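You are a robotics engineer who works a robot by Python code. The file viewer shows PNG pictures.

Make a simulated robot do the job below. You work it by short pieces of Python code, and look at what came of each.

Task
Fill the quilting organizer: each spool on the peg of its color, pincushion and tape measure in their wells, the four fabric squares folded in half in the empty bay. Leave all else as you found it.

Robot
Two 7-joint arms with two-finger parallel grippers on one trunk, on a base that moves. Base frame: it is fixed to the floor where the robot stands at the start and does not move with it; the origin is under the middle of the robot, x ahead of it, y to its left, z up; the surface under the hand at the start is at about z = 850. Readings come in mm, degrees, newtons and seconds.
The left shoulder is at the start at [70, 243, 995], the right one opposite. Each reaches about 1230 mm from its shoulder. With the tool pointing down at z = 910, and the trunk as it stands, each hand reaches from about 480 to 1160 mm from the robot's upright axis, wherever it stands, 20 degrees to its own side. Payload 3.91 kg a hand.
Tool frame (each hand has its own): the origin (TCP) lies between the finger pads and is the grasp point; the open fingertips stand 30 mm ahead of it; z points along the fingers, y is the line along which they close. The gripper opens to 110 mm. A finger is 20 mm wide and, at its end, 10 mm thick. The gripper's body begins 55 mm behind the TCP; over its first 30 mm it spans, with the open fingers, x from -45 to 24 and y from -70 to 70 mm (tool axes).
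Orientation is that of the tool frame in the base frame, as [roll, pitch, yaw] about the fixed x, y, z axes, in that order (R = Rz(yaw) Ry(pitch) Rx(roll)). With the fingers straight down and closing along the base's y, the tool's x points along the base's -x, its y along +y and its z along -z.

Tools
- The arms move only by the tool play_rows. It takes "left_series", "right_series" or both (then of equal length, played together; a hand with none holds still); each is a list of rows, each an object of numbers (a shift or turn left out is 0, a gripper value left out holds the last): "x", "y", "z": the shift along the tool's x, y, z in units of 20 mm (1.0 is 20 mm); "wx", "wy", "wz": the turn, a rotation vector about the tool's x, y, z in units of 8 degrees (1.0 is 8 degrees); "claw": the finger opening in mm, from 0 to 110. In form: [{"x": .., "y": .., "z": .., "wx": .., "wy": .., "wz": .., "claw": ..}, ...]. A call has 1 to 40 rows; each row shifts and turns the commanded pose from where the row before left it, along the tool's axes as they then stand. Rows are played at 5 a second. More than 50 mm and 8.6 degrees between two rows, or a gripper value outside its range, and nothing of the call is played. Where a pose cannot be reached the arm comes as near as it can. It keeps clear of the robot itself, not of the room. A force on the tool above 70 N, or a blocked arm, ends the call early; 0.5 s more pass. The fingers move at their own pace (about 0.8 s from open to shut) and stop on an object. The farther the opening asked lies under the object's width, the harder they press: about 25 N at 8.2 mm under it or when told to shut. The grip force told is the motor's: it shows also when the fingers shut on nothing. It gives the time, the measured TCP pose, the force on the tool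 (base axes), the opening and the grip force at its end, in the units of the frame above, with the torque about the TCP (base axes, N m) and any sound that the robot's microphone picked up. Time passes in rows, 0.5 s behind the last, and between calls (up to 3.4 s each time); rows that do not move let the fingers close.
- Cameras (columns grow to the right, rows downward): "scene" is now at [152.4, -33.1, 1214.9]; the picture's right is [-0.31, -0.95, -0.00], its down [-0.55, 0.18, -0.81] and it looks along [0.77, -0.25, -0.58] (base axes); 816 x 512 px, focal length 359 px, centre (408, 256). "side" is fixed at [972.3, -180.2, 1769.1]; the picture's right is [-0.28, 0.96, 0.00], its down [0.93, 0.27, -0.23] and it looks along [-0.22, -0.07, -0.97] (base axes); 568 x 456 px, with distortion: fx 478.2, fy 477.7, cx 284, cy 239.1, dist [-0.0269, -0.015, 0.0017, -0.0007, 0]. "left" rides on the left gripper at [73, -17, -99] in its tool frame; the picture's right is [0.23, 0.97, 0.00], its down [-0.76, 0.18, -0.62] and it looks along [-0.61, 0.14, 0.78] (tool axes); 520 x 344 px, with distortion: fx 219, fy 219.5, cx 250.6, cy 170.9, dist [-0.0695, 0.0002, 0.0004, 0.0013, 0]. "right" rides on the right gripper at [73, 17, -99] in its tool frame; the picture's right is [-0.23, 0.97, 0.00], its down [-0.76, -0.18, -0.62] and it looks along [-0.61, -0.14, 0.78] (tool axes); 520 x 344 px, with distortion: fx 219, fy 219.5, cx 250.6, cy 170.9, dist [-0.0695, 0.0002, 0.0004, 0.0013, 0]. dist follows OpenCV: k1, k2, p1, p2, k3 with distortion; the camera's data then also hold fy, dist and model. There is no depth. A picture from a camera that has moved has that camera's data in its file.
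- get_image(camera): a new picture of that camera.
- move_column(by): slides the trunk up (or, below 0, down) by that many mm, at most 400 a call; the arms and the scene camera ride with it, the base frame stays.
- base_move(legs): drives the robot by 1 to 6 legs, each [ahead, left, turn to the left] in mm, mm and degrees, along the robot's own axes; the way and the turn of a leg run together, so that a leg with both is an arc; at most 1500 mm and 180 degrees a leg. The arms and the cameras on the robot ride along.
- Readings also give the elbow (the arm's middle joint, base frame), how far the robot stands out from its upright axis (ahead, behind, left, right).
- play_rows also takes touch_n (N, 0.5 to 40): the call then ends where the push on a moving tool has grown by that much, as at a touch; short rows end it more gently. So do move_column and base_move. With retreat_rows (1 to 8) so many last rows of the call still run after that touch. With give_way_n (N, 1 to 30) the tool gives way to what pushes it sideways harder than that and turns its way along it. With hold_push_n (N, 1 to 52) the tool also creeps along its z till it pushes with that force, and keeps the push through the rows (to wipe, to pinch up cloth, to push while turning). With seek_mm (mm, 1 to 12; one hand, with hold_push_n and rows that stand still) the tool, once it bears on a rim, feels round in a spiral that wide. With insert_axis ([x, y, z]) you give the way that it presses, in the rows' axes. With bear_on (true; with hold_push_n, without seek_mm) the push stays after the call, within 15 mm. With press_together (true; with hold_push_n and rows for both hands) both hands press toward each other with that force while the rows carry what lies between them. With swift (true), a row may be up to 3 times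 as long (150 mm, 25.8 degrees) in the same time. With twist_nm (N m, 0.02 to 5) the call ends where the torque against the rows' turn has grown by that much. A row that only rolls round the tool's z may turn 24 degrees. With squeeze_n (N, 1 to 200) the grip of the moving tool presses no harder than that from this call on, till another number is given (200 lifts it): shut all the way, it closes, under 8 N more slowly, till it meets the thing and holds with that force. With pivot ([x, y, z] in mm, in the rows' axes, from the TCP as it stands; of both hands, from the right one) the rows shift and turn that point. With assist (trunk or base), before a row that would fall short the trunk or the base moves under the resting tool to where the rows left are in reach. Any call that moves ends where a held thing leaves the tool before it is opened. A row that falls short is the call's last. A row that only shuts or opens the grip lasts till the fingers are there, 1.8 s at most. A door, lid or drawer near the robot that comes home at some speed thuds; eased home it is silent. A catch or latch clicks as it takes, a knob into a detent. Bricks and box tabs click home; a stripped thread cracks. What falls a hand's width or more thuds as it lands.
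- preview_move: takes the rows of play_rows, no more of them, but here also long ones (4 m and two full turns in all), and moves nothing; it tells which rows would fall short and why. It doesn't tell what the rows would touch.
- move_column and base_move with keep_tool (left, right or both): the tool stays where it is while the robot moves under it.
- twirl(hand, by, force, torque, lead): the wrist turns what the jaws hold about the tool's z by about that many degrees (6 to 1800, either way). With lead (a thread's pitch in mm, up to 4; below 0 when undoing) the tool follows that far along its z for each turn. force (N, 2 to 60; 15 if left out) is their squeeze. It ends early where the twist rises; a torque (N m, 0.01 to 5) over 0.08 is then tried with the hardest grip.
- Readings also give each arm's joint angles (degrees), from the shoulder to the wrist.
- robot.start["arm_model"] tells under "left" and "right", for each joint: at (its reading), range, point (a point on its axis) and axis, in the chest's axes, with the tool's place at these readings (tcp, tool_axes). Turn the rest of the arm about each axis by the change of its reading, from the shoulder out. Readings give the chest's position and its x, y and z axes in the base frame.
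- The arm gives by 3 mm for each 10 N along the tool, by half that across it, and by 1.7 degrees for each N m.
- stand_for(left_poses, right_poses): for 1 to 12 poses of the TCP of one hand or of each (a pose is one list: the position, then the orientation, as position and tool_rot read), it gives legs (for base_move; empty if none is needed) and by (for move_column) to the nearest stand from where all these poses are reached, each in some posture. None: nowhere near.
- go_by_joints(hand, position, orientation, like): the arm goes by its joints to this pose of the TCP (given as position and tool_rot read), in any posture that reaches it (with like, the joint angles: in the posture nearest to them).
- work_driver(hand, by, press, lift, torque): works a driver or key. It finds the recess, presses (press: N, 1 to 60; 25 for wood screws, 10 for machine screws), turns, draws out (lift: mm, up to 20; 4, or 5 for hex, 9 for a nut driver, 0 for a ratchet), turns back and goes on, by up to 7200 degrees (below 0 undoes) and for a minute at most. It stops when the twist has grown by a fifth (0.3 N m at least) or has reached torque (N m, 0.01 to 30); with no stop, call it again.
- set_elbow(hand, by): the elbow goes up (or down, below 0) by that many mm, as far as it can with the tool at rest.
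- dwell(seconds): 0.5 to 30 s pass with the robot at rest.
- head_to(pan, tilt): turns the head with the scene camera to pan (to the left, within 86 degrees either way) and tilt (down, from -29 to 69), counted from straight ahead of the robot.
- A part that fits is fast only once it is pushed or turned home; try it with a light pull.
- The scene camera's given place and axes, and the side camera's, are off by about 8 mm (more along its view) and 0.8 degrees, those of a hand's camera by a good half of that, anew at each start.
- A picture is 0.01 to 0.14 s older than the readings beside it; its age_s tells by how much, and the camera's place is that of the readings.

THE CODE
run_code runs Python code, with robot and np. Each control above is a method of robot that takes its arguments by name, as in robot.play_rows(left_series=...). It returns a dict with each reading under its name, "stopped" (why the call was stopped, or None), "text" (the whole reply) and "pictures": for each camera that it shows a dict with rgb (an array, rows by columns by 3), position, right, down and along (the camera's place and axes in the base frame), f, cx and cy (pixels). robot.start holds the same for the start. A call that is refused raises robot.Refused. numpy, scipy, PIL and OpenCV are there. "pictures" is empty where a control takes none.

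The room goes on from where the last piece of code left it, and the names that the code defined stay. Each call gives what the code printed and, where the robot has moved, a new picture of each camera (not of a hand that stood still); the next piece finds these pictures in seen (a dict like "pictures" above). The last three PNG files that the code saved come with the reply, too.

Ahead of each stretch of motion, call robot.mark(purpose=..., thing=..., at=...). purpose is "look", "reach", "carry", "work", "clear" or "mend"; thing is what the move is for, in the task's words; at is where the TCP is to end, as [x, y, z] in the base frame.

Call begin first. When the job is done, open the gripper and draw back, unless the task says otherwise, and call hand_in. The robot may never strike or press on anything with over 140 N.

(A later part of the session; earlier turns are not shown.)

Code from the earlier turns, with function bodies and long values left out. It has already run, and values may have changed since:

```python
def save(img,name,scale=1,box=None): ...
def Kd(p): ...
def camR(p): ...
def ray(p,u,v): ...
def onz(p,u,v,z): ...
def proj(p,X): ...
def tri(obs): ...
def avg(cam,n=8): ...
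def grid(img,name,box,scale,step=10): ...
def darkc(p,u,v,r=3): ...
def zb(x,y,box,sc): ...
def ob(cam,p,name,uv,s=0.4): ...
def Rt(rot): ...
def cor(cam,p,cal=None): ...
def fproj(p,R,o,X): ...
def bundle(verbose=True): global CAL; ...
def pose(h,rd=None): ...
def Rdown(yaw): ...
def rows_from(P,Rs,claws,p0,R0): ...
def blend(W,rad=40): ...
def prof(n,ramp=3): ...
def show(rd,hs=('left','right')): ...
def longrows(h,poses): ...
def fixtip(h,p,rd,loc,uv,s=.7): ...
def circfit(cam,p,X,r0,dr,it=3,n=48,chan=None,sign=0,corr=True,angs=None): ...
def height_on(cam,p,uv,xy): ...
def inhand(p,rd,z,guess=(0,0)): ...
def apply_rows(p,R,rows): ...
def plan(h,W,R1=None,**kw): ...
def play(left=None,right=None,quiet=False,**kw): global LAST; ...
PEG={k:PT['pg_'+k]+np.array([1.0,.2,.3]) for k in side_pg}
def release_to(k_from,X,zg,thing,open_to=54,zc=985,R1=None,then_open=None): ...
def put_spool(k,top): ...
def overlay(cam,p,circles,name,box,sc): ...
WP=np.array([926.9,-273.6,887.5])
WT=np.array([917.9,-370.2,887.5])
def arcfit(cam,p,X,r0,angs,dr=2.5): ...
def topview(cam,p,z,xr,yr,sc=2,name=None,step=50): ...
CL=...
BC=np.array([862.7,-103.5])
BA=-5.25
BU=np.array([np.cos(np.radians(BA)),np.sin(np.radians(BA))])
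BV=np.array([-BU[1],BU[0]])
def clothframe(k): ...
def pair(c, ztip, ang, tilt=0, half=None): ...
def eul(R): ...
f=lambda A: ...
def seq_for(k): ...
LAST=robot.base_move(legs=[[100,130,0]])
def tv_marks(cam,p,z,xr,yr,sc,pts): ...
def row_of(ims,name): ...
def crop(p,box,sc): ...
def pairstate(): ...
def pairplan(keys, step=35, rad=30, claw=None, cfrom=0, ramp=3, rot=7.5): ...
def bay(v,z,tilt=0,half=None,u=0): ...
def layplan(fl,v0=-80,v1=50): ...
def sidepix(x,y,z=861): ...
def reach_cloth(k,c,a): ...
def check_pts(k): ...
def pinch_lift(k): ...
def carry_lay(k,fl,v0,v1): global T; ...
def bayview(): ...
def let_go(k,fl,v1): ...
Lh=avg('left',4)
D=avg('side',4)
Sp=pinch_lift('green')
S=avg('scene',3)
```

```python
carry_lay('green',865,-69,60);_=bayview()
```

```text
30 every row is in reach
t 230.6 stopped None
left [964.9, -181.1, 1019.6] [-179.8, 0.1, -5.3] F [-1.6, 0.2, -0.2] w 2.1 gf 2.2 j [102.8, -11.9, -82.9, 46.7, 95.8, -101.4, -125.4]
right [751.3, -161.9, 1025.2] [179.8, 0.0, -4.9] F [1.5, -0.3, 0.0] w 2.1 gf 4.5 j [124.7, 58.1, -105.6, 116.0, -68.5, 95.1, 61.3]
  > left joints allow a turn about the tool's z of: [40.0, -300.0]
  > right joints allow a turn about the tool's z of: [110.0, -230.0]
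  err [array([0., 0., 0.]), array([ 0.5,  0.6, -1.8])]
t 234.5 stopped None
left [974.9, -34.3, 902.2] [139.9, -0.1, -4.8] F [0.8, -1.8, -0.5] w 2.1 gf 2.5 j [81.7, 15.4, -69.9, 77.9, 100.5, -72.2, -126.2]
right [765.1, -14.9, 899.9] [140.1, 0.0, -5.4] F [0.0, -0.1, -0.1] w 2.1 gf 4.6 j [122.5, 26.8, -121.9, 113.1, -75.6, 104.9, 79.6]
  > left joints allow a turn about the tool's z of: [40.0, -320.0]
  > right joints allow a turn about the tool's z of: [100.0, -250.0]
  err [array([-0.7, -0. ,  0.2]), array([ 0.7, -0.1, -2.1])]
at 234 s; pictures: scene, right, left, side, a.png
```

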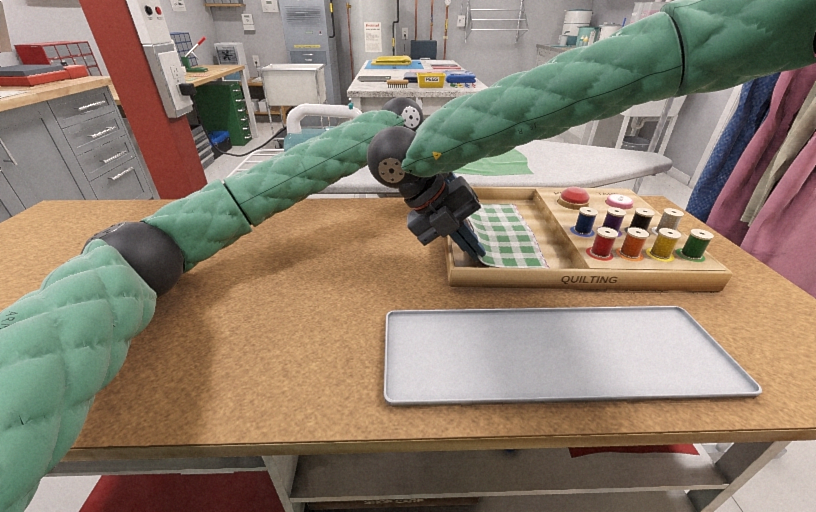

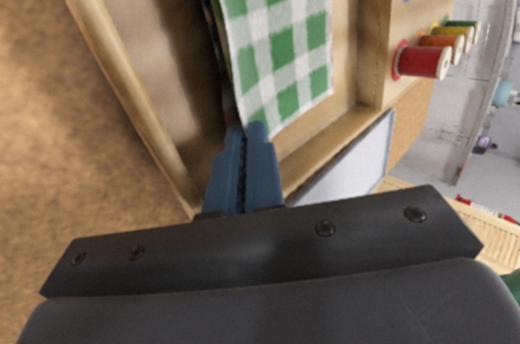

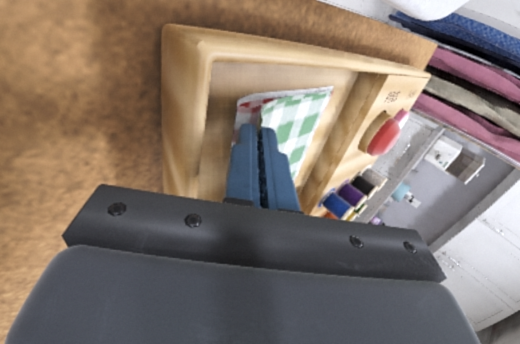

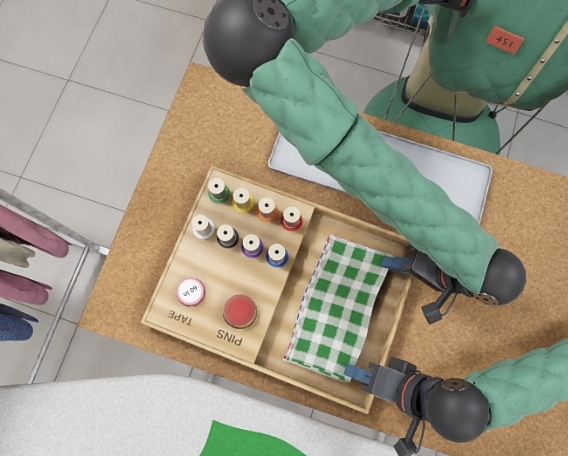

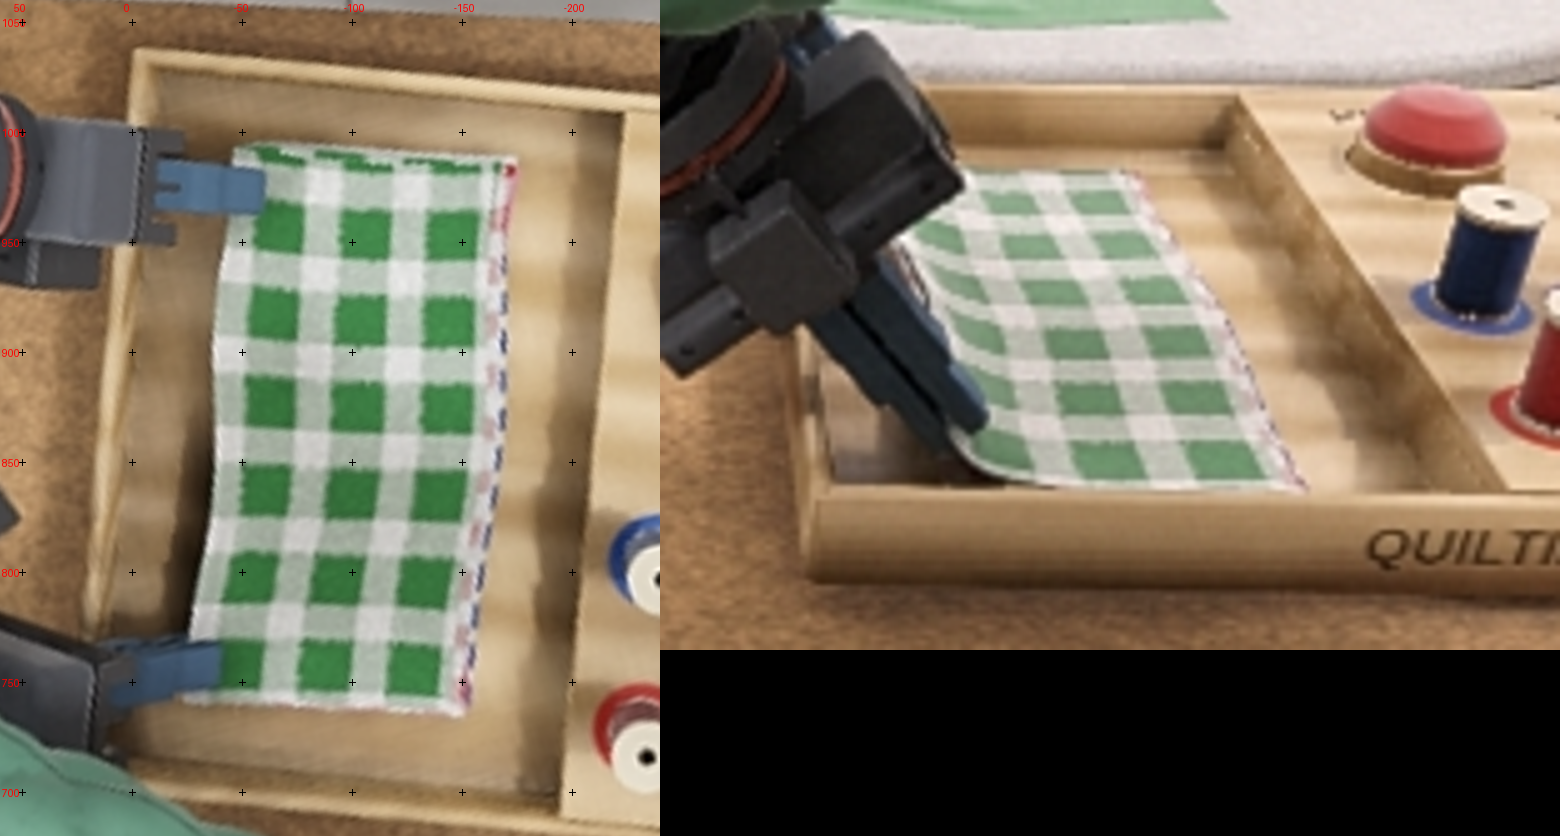

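```python
robot.mark(purpose='clear',thing='green fabric square',at=list(pair(bay(110,0)[:2],940,BA,40)[1][0]))
play([dict(claw=14)],[dict(claw=14)],quiet=True)
Ll,Rr=pairplan([bay(75,892,40),bay(110,940,40)],step=18,rad=8,ramp=2)
play(Ll,Rr)
D,S=bayview();Rh=avg('right',4);Lh=avg('left',4)
row_of([crop(Rh,(190,0,350,140),4.5),crop(Lh,(210,40,370,180),4.5)],'b.png')
```

```text
t 238.1 stopped None
left [979.5, 16.0, 963.5] [139.9, -0.1, -4.8] F [0.8, -2.1, -0.7] w 14.1 gf 0.1 j [84.4, 18.6, -67.0, 78.7, 103.4, -76.8, -126.4]
right [769.1, 35.2, 960.5] [140.1, 0.1, -5.4] F [0.4, 0.4, -0.3] w 14.1 gf 0.1 j [127.8, 21.1, -121.5, 108.9, -68.5, 105.4, 77.7]
  > left joints allow a turn about the tool's z of: [40.0, -320.0]
  > right joints allow a turn about the tool's z of: [100.0, -250.0]
  err [array([-0.6,  0.5,  0.5]), array([ 0.2,  0.3, -2.5])]
at 238 s; pictures: scene, right, left, side, a.png, b.png
```

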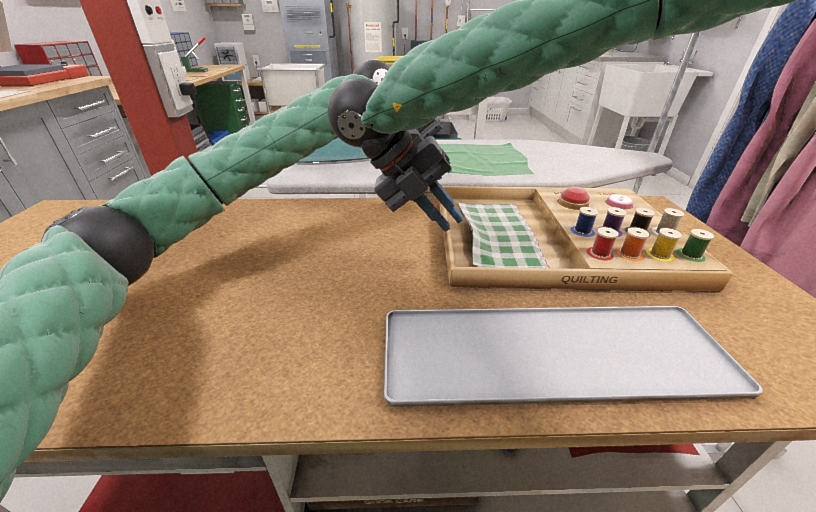

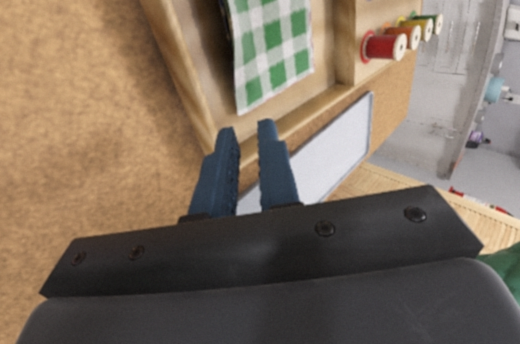

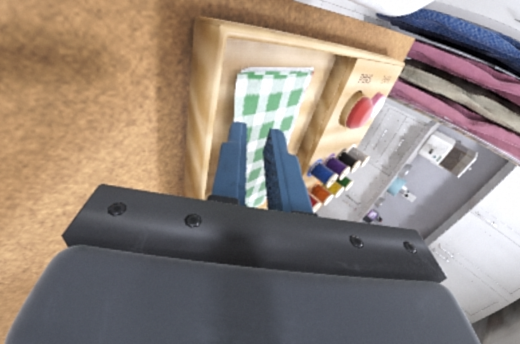

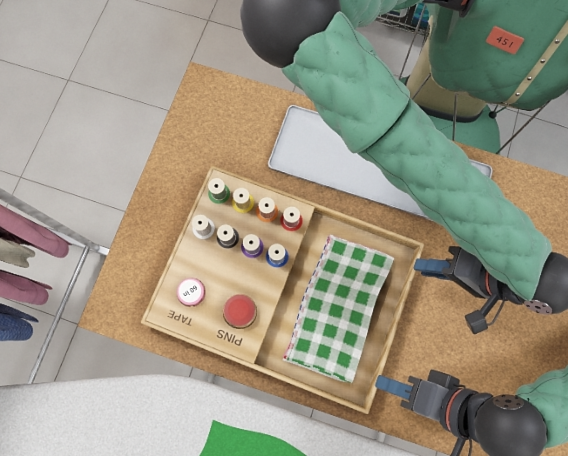

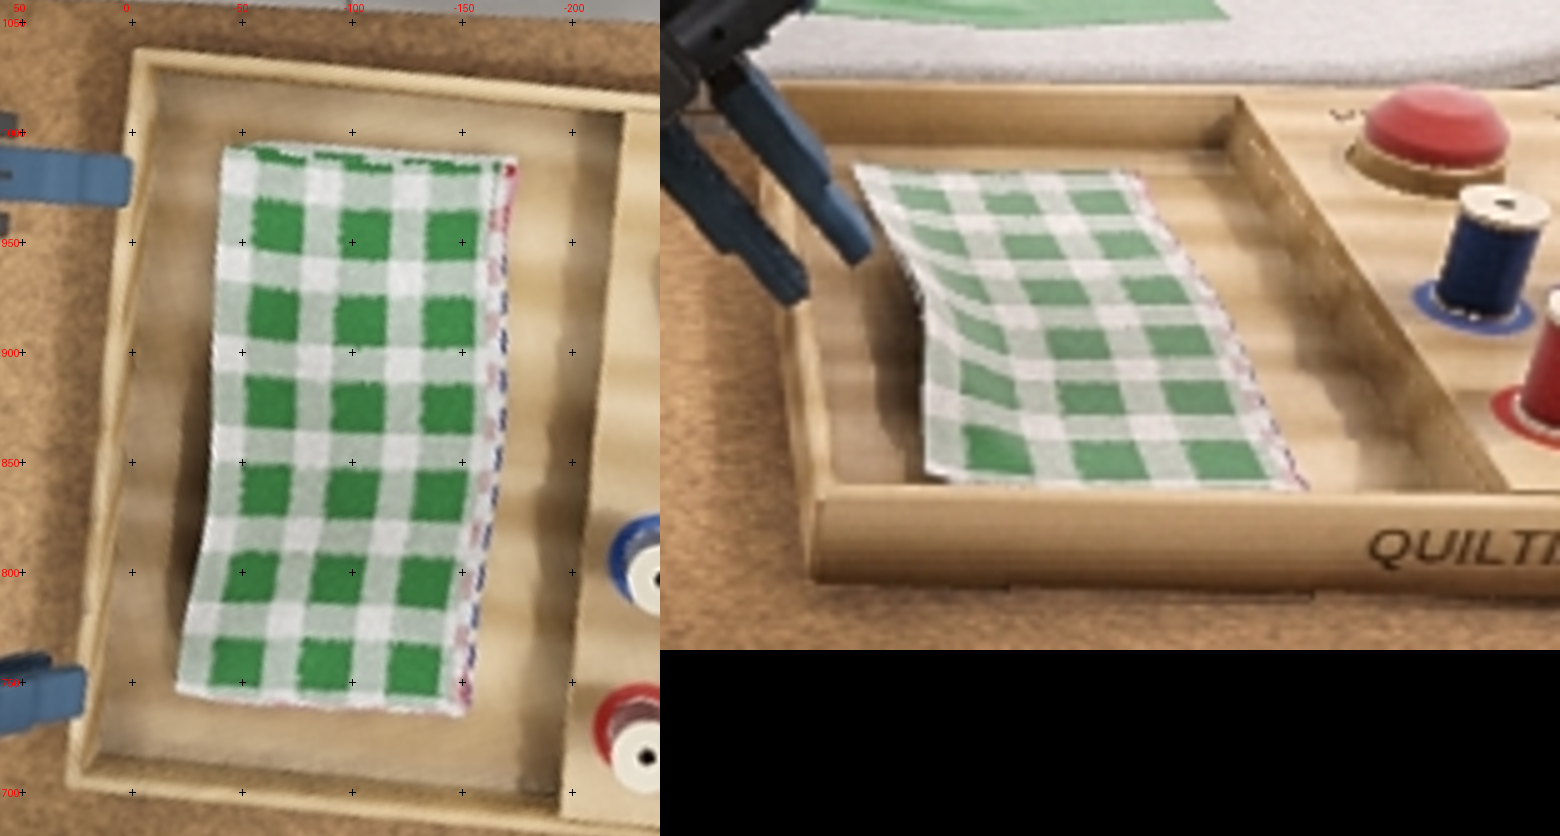

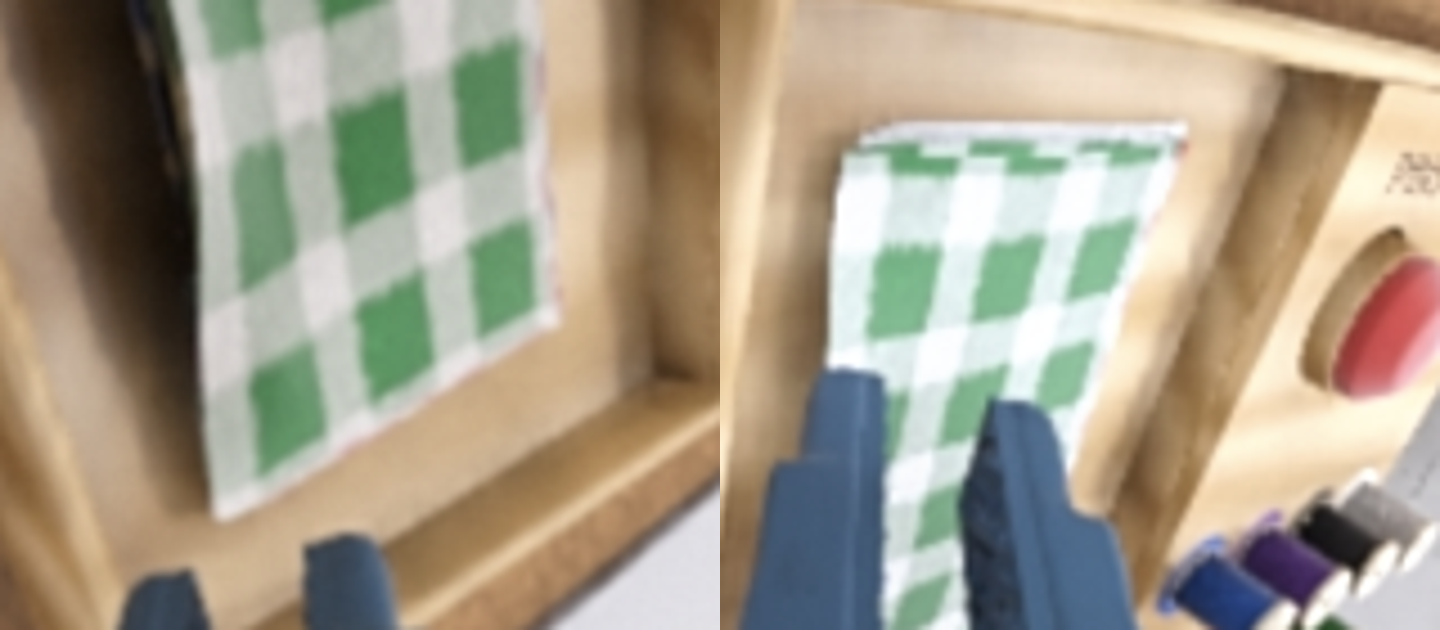

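```python
cs=cor('side',D)
edge=np.array([(993,-42),(950,-39),(900,-37),(850,-36),(820,-34),(790,-28),(746,-20)],float)
xs=np.linspace(746,993,200);ys=np.interp(xs,edge[::-1,0],edge[::-1,1])
def edgepoint(cam,p,uv):
    best=min((tri([(cs,*proj(cs,[x,y,862])),(cor(cam,p),*uv)]) for x,y in zip(xs,ys)),key=lambda t:t[1][0]);return best
for uv in [(853,165),(890,235),(912,275),(926,310),(925,380),(925,470)]: print(edgepoint('scene',S,zb(uv[0]-660,uv[1],(420,170),5)))
for uv in [(176,5),(190,130),(197,250),(203,400),(214,520)]: print(edgepoint('right',Rh,zb(*uv,(190,0),4.5)))
PEG['green']=np.array([721.5,-379.4,887.8])
for k in PEG:
    a=darkc(D,*proj(cs,[*PEG[k][:2],929.5]));b=darkc(S,*proj(cor('scene',S),[*PEG[k][:2],929.5]),r=2)
    X,res=tri([(cs,*a),(cor('scene',S),*b)]);print(k,X-PEG[k],res)
crop(S,(520,170,740,300),6).save('a.png');crop(D,(130,150,350,380),4).save('b.png')
```

```text
(array([989.2, -42.1, 864.5]), array([0., 0.]))
(array([899.9, -39.2, 876. ]), array([0., 0.]))
(array([860. , -39. , 879.5]), array([0.1, 0.1]))
(array([829.9, -37.5, 881.3]), array([0., 0.]))
(array([796.4, -30.5, 871.9]), array([0., 0.]))
(array([752.6, -21.4, 863.5]), array([0., 0.]))
(array([836.4, -38.5, 884.6]), array([0.1, 0.1]))
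(array([818.6, -36.2, 880.8]), array([0.2, 0.2]))
(array([799.7, -31.9, 877.3]), array([0.2, 0.2]))
(array([771.9, -25.9, 870.8]), array([0.3, 0.3]))
(array([746.7, -20.6, 866.6]), array([0.4, 0.4]))
green [-1.6 -0.5 40.5] [0.4 0.4]
yellow [-1.2 -0.4 40.8] [0.4 0.4]
orange [-0.5  0.2 41.1] [0.3 0.3]
red [-0.7 -0.7 40.8] [0.5 0.5]
white [-1.3 -0.1 40.6] [0.1 0.1]
black [-0.5 -0.2 40.6] [0.4 0.4]
purple [-0.6 -0.  40.7] [0.2 0.2]
blue [-0.6 -0.4 40.7] [0.5 0.5]
at 238 s; pictures: a.png, b.png
```

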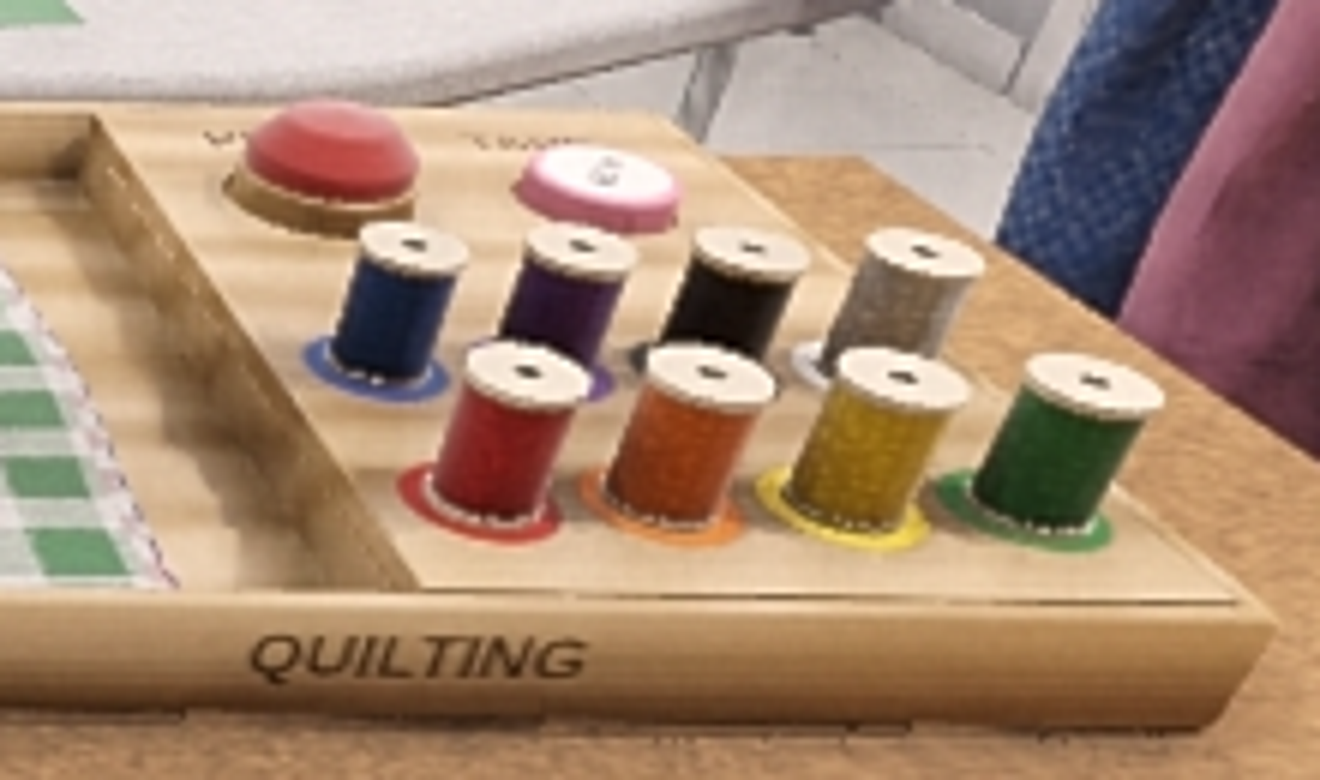

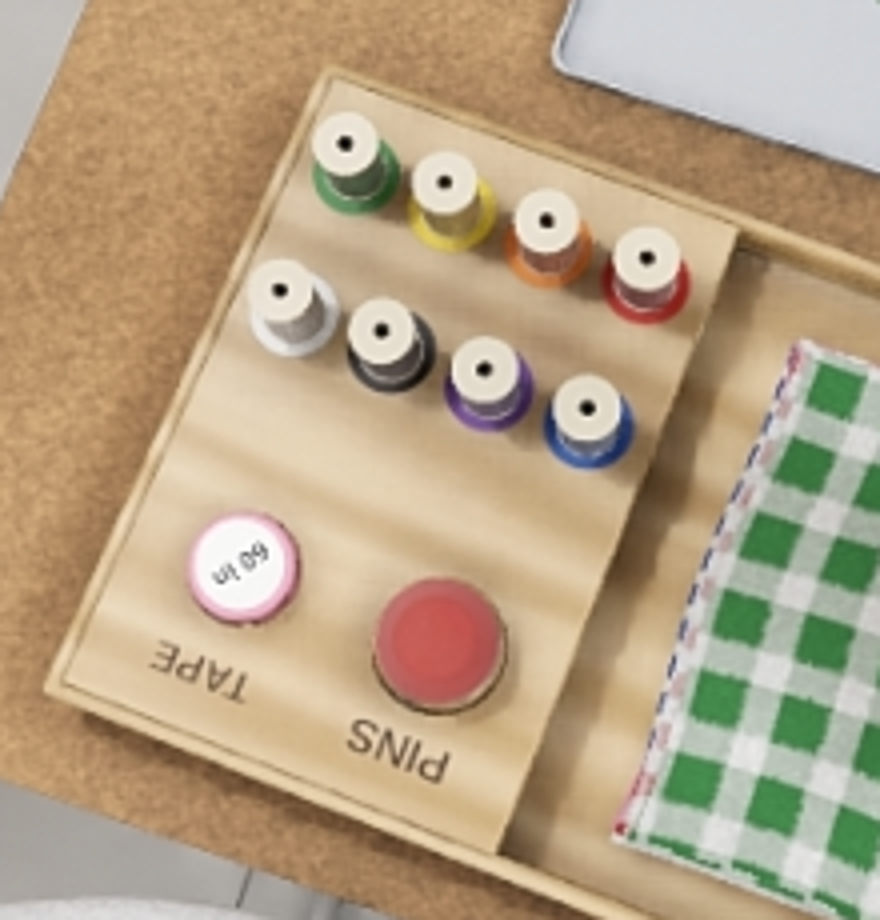

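```python
CMD={h:pose(h) for h in('left','right')}
Rv=Rdown(BA-180);pt=BC+50*BV-24*BU;print(pt)
robot.mark(purpose='work',thing='fold of the fabric squares',at=[pt[0],pt[1],896])
Rr=plan('right',[[pt[0]-15,pt[1]+15,965],[pt[0],pt[1],945],[pt[0],pt[1],928]],Rv,claw=0,n=11,rad=20,rspan=(0,.85),cspan=(0,1))
Ll=plan('left',[[900,290,1040]],Rdown(-150),claw=110,n=11,cspan=(.3,1))
pv=robot.preview_move(left_series=Ll,right_series=Rr);print(pv['text']);assert 'every row' in pv['text']
play(Ll,Rr)
play(right=plan('right',[[pt[0],pt[1],896]],Rv,step=5,ramp=1),touch_n=3)
D,S=bayview()
```

```text
[843.4 -51.5]
every row is in reach
t 240.9 stopped None
left [900.7, 289.7, 1041.3] [-179.8, -0.1, 29.9] F [0.0, -0.1, -0.2] w 110.0 gf 0.0 j [104.3, 38.0, -83.6, 93.9, 102.0, -104.0, -92.1]
right [843.4, -51.7, 928.6] [179.7, -0.2, -5.0] F [0.0, -0.1, 0.1] w 0.0 gf 19.1 j [119.8, 43.0, -114.1, 107.3, -71.1, 81.3, 63.4]
  > left joints allow a turn about the tool's z of: [80.0, -270.0]
  > right joints allow a turn about the tool's z of: [120.0, -230.0]
  err [array([ 0.7, -0.3,  1.3]), array([ 0. , -0.2,  0.6])]
t 243.0 stopped None
right [843.9, -51.9, 896.9] [179.7, -0.2, -5.0] F [0.1, 0.0, 0.0] w 0.0 gf 19.1 j [117.7, 43.1, -114.8, 107.9, -73.2, 79.4, 64.1]
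  > right joints allow a turn about the tool's z of: [120.0, -230.0]
  err [array([ 0.5, -0.4,  0.9])]
at 243 s; pictures: scene, right, left, side, a.png
```

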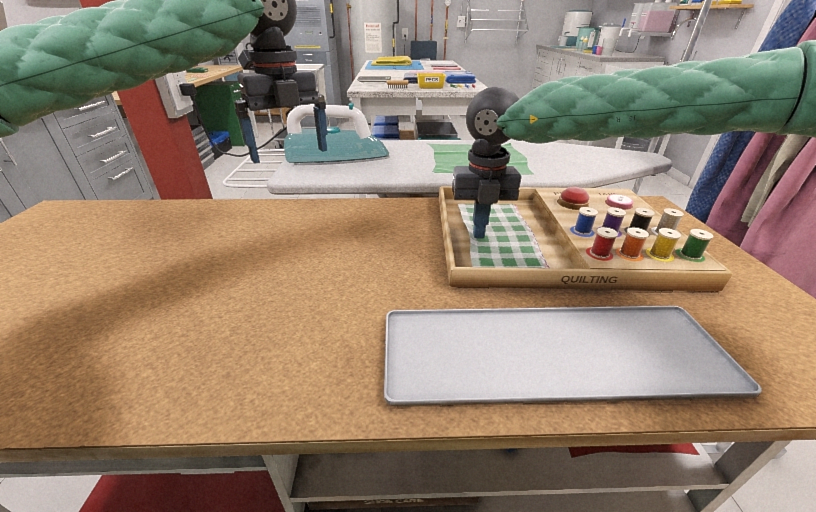

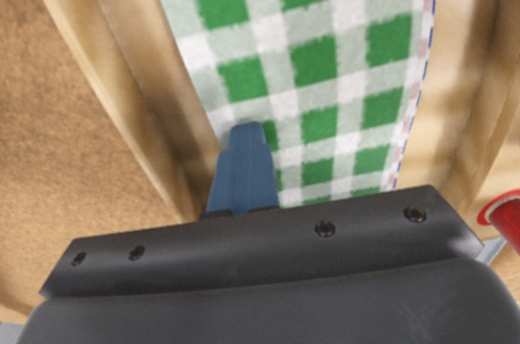

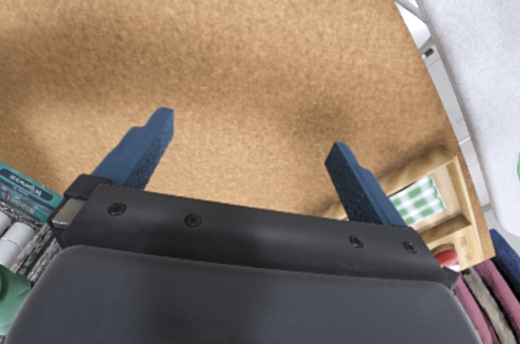

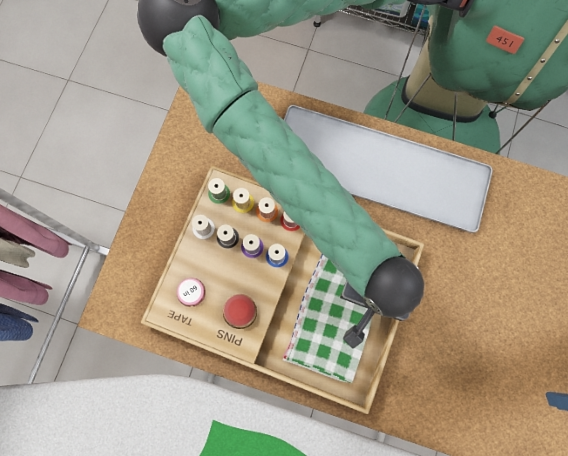

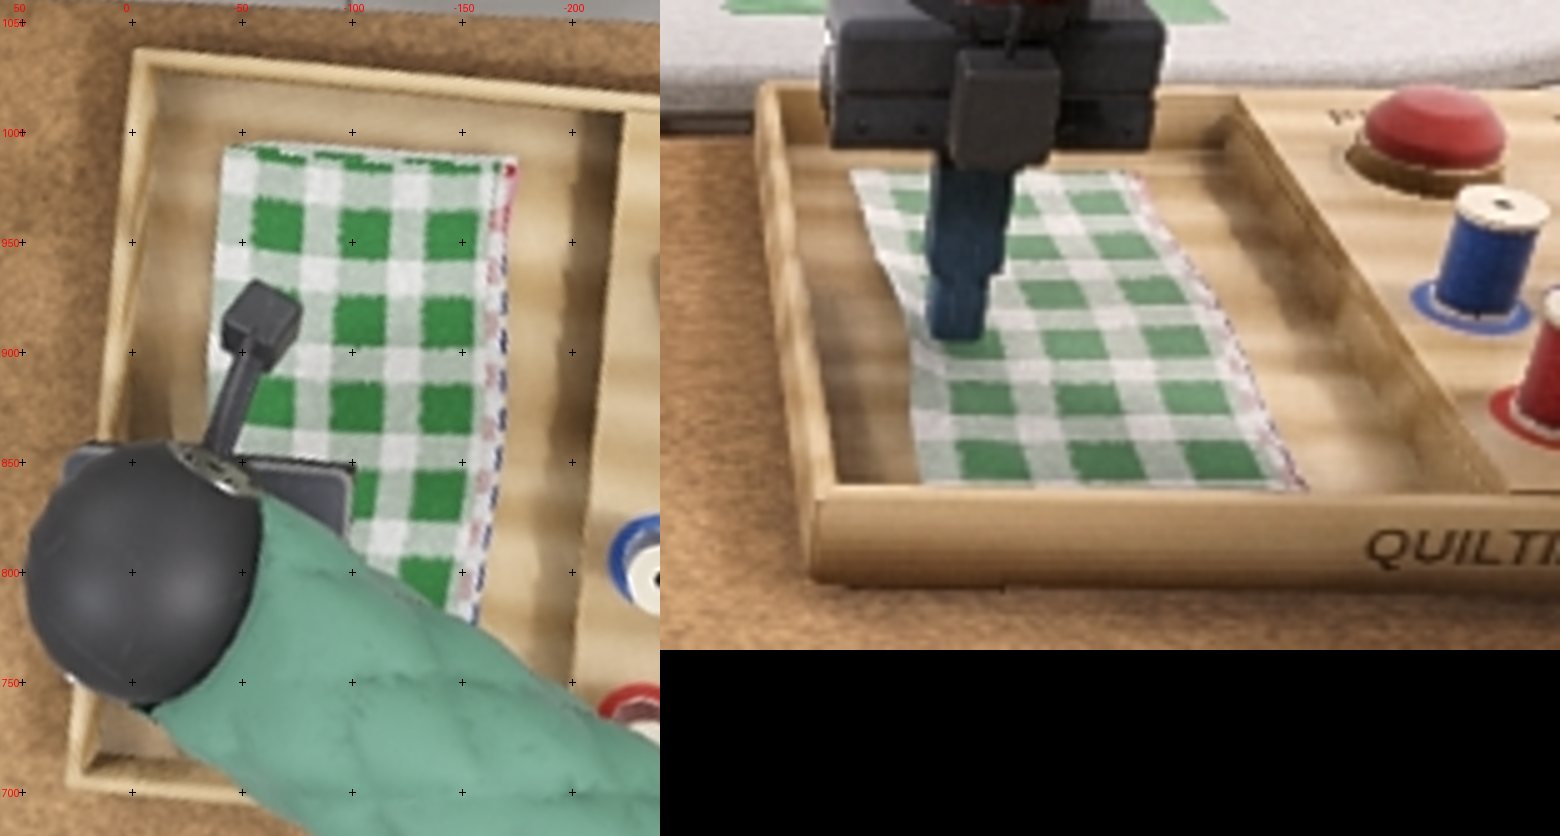

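```python
play(right=plan('right',[[pt[0],pt[1],892.5]],Rv,step=4,ramp=1),touch_n=2)
robot.mark(purpose='clear',thing='fabric squares',at=[690,-70,1050])
play(right=plan('right',[[pt[0],pt[1],990],[690,-70,1050]],Rv,step=30,rad=45,claw=110,cspan=(.35,1)))
D,S=bayview();cs=cor('side',D)
```

```text
t 244.1 stopped stopped in row 1 (right hand): the force on the tool changed by as much as was asked; the commanded pose now lies on the row's line, as far along as the tool got
right [843.6, -51.8, 893.7] [179.6, -0.2, -5.0] F [-0.2, -0.1, 1.1] w 0.0 gf 18.9 j [117.8, 43.0, -115.3, 108.0, -73.2, 78.9, 64.1]
  > right joints allow a turn about the tool's z of: [120.0, -230.0]
  > stopped in row 1 (right hand): the force on the tool changed by as much as was asked; the commanded pose now lies on the row's line, as far along as the tool got
  err [array([0., 0., 0.])]
t 246.7 stopped None
right [689.9, -70.3, 1049.2] [-179.8, -0.3, -5.0] F [0.1, -0.3, 0.0] w 110.0 gf 0.0 j [132.2, 51.9, -109.0, 122.3, -61.4, 89.4, 71.1]
  > right joints allow a turn about the tool's z of: [120.0, -250.0]
  err [array([-0.1, -0.3, -0.8])]
at 247 s; pictures: scene, right, side, a.png
```

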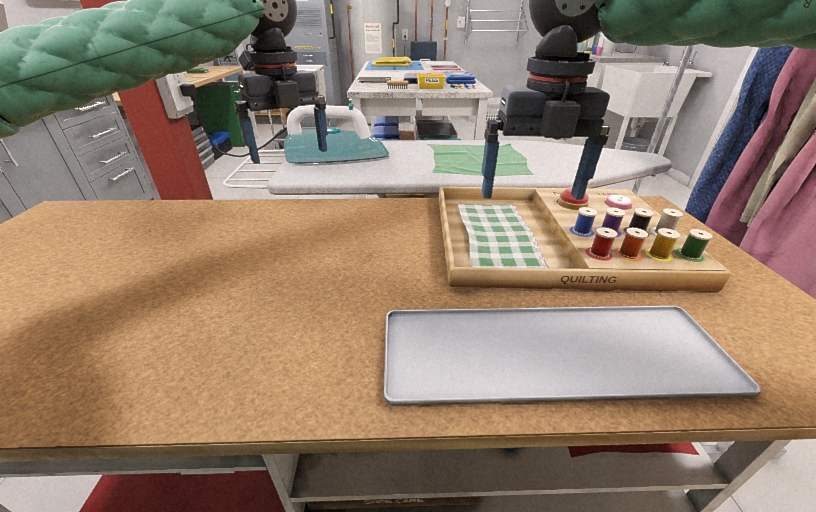

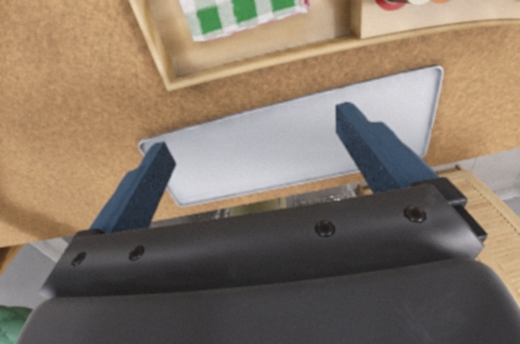

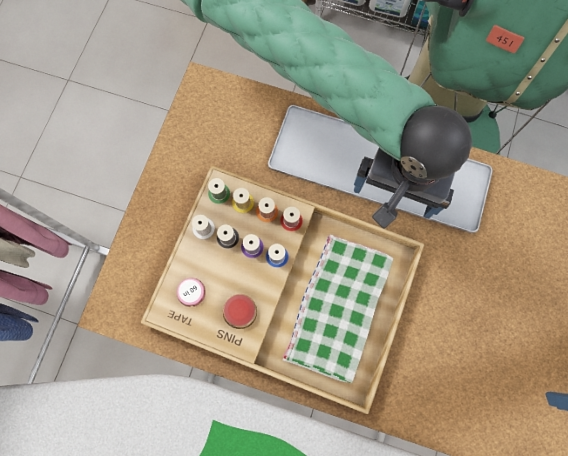

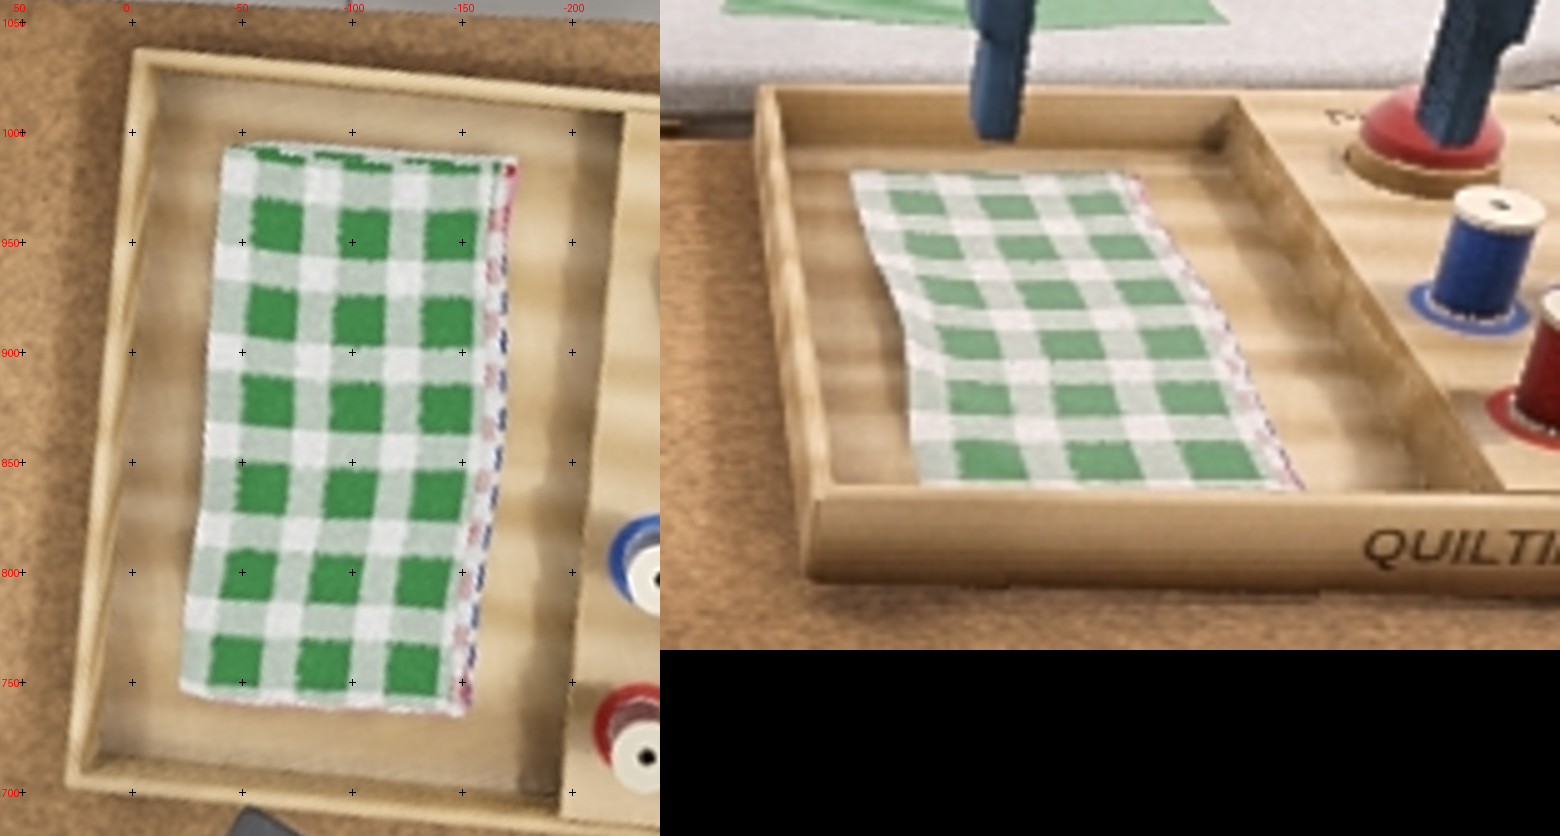

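```python
edge=np.array([(993,-42),(950,-38),(900,-34),(850,-32),(820,-29),(790,-26),(746,-22)],float)
ys=np.interp(xs,edge[::-1,0],edge[::-1,1])
for uv in [(850,172),(875,255),(898,310),(908,380),(915,460)]: print(edgepoint('scene',S,zb(uv[0]-660,uv[1],(420,170),5))[0])
C=[(WT+[0,0,11],20.3),(WT,26.1),(WP+[0,0,9],30),(WP,31.1)]
row_of([overlay('scene',S,C,None,(550,180,645,220),9),overlay('side',D,C,None,(170,270,265,335),6)],'a.png')
```

```text
[989.3 -41.7 862.1]
[901.5 -34.9 866.8]
[850.2 -33.3 870.3]
[807.4 -28.3 865.4]
[768.4 -23.2 856.8]
at 247 s; pictures: a.png
```

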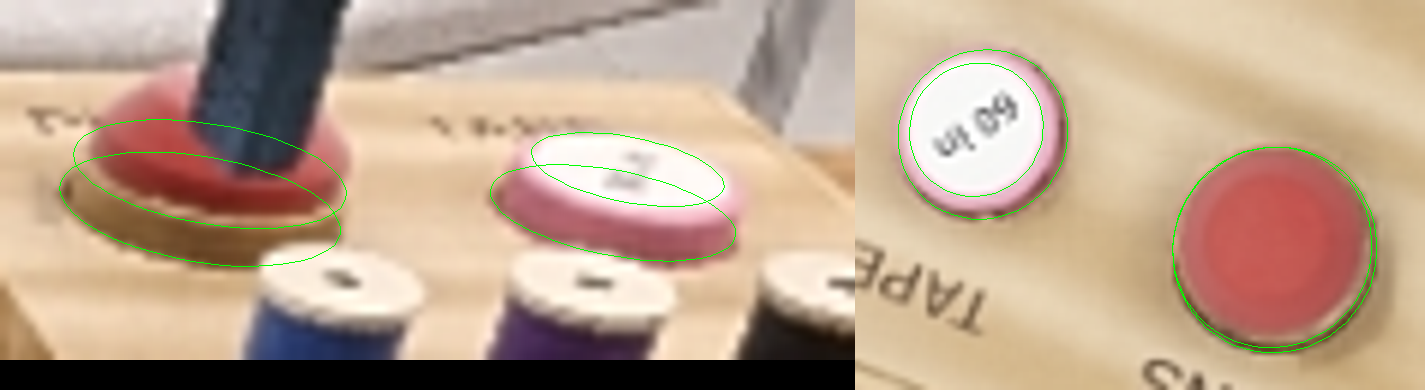

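Request:
hand_in()

```text
Handed in.
```

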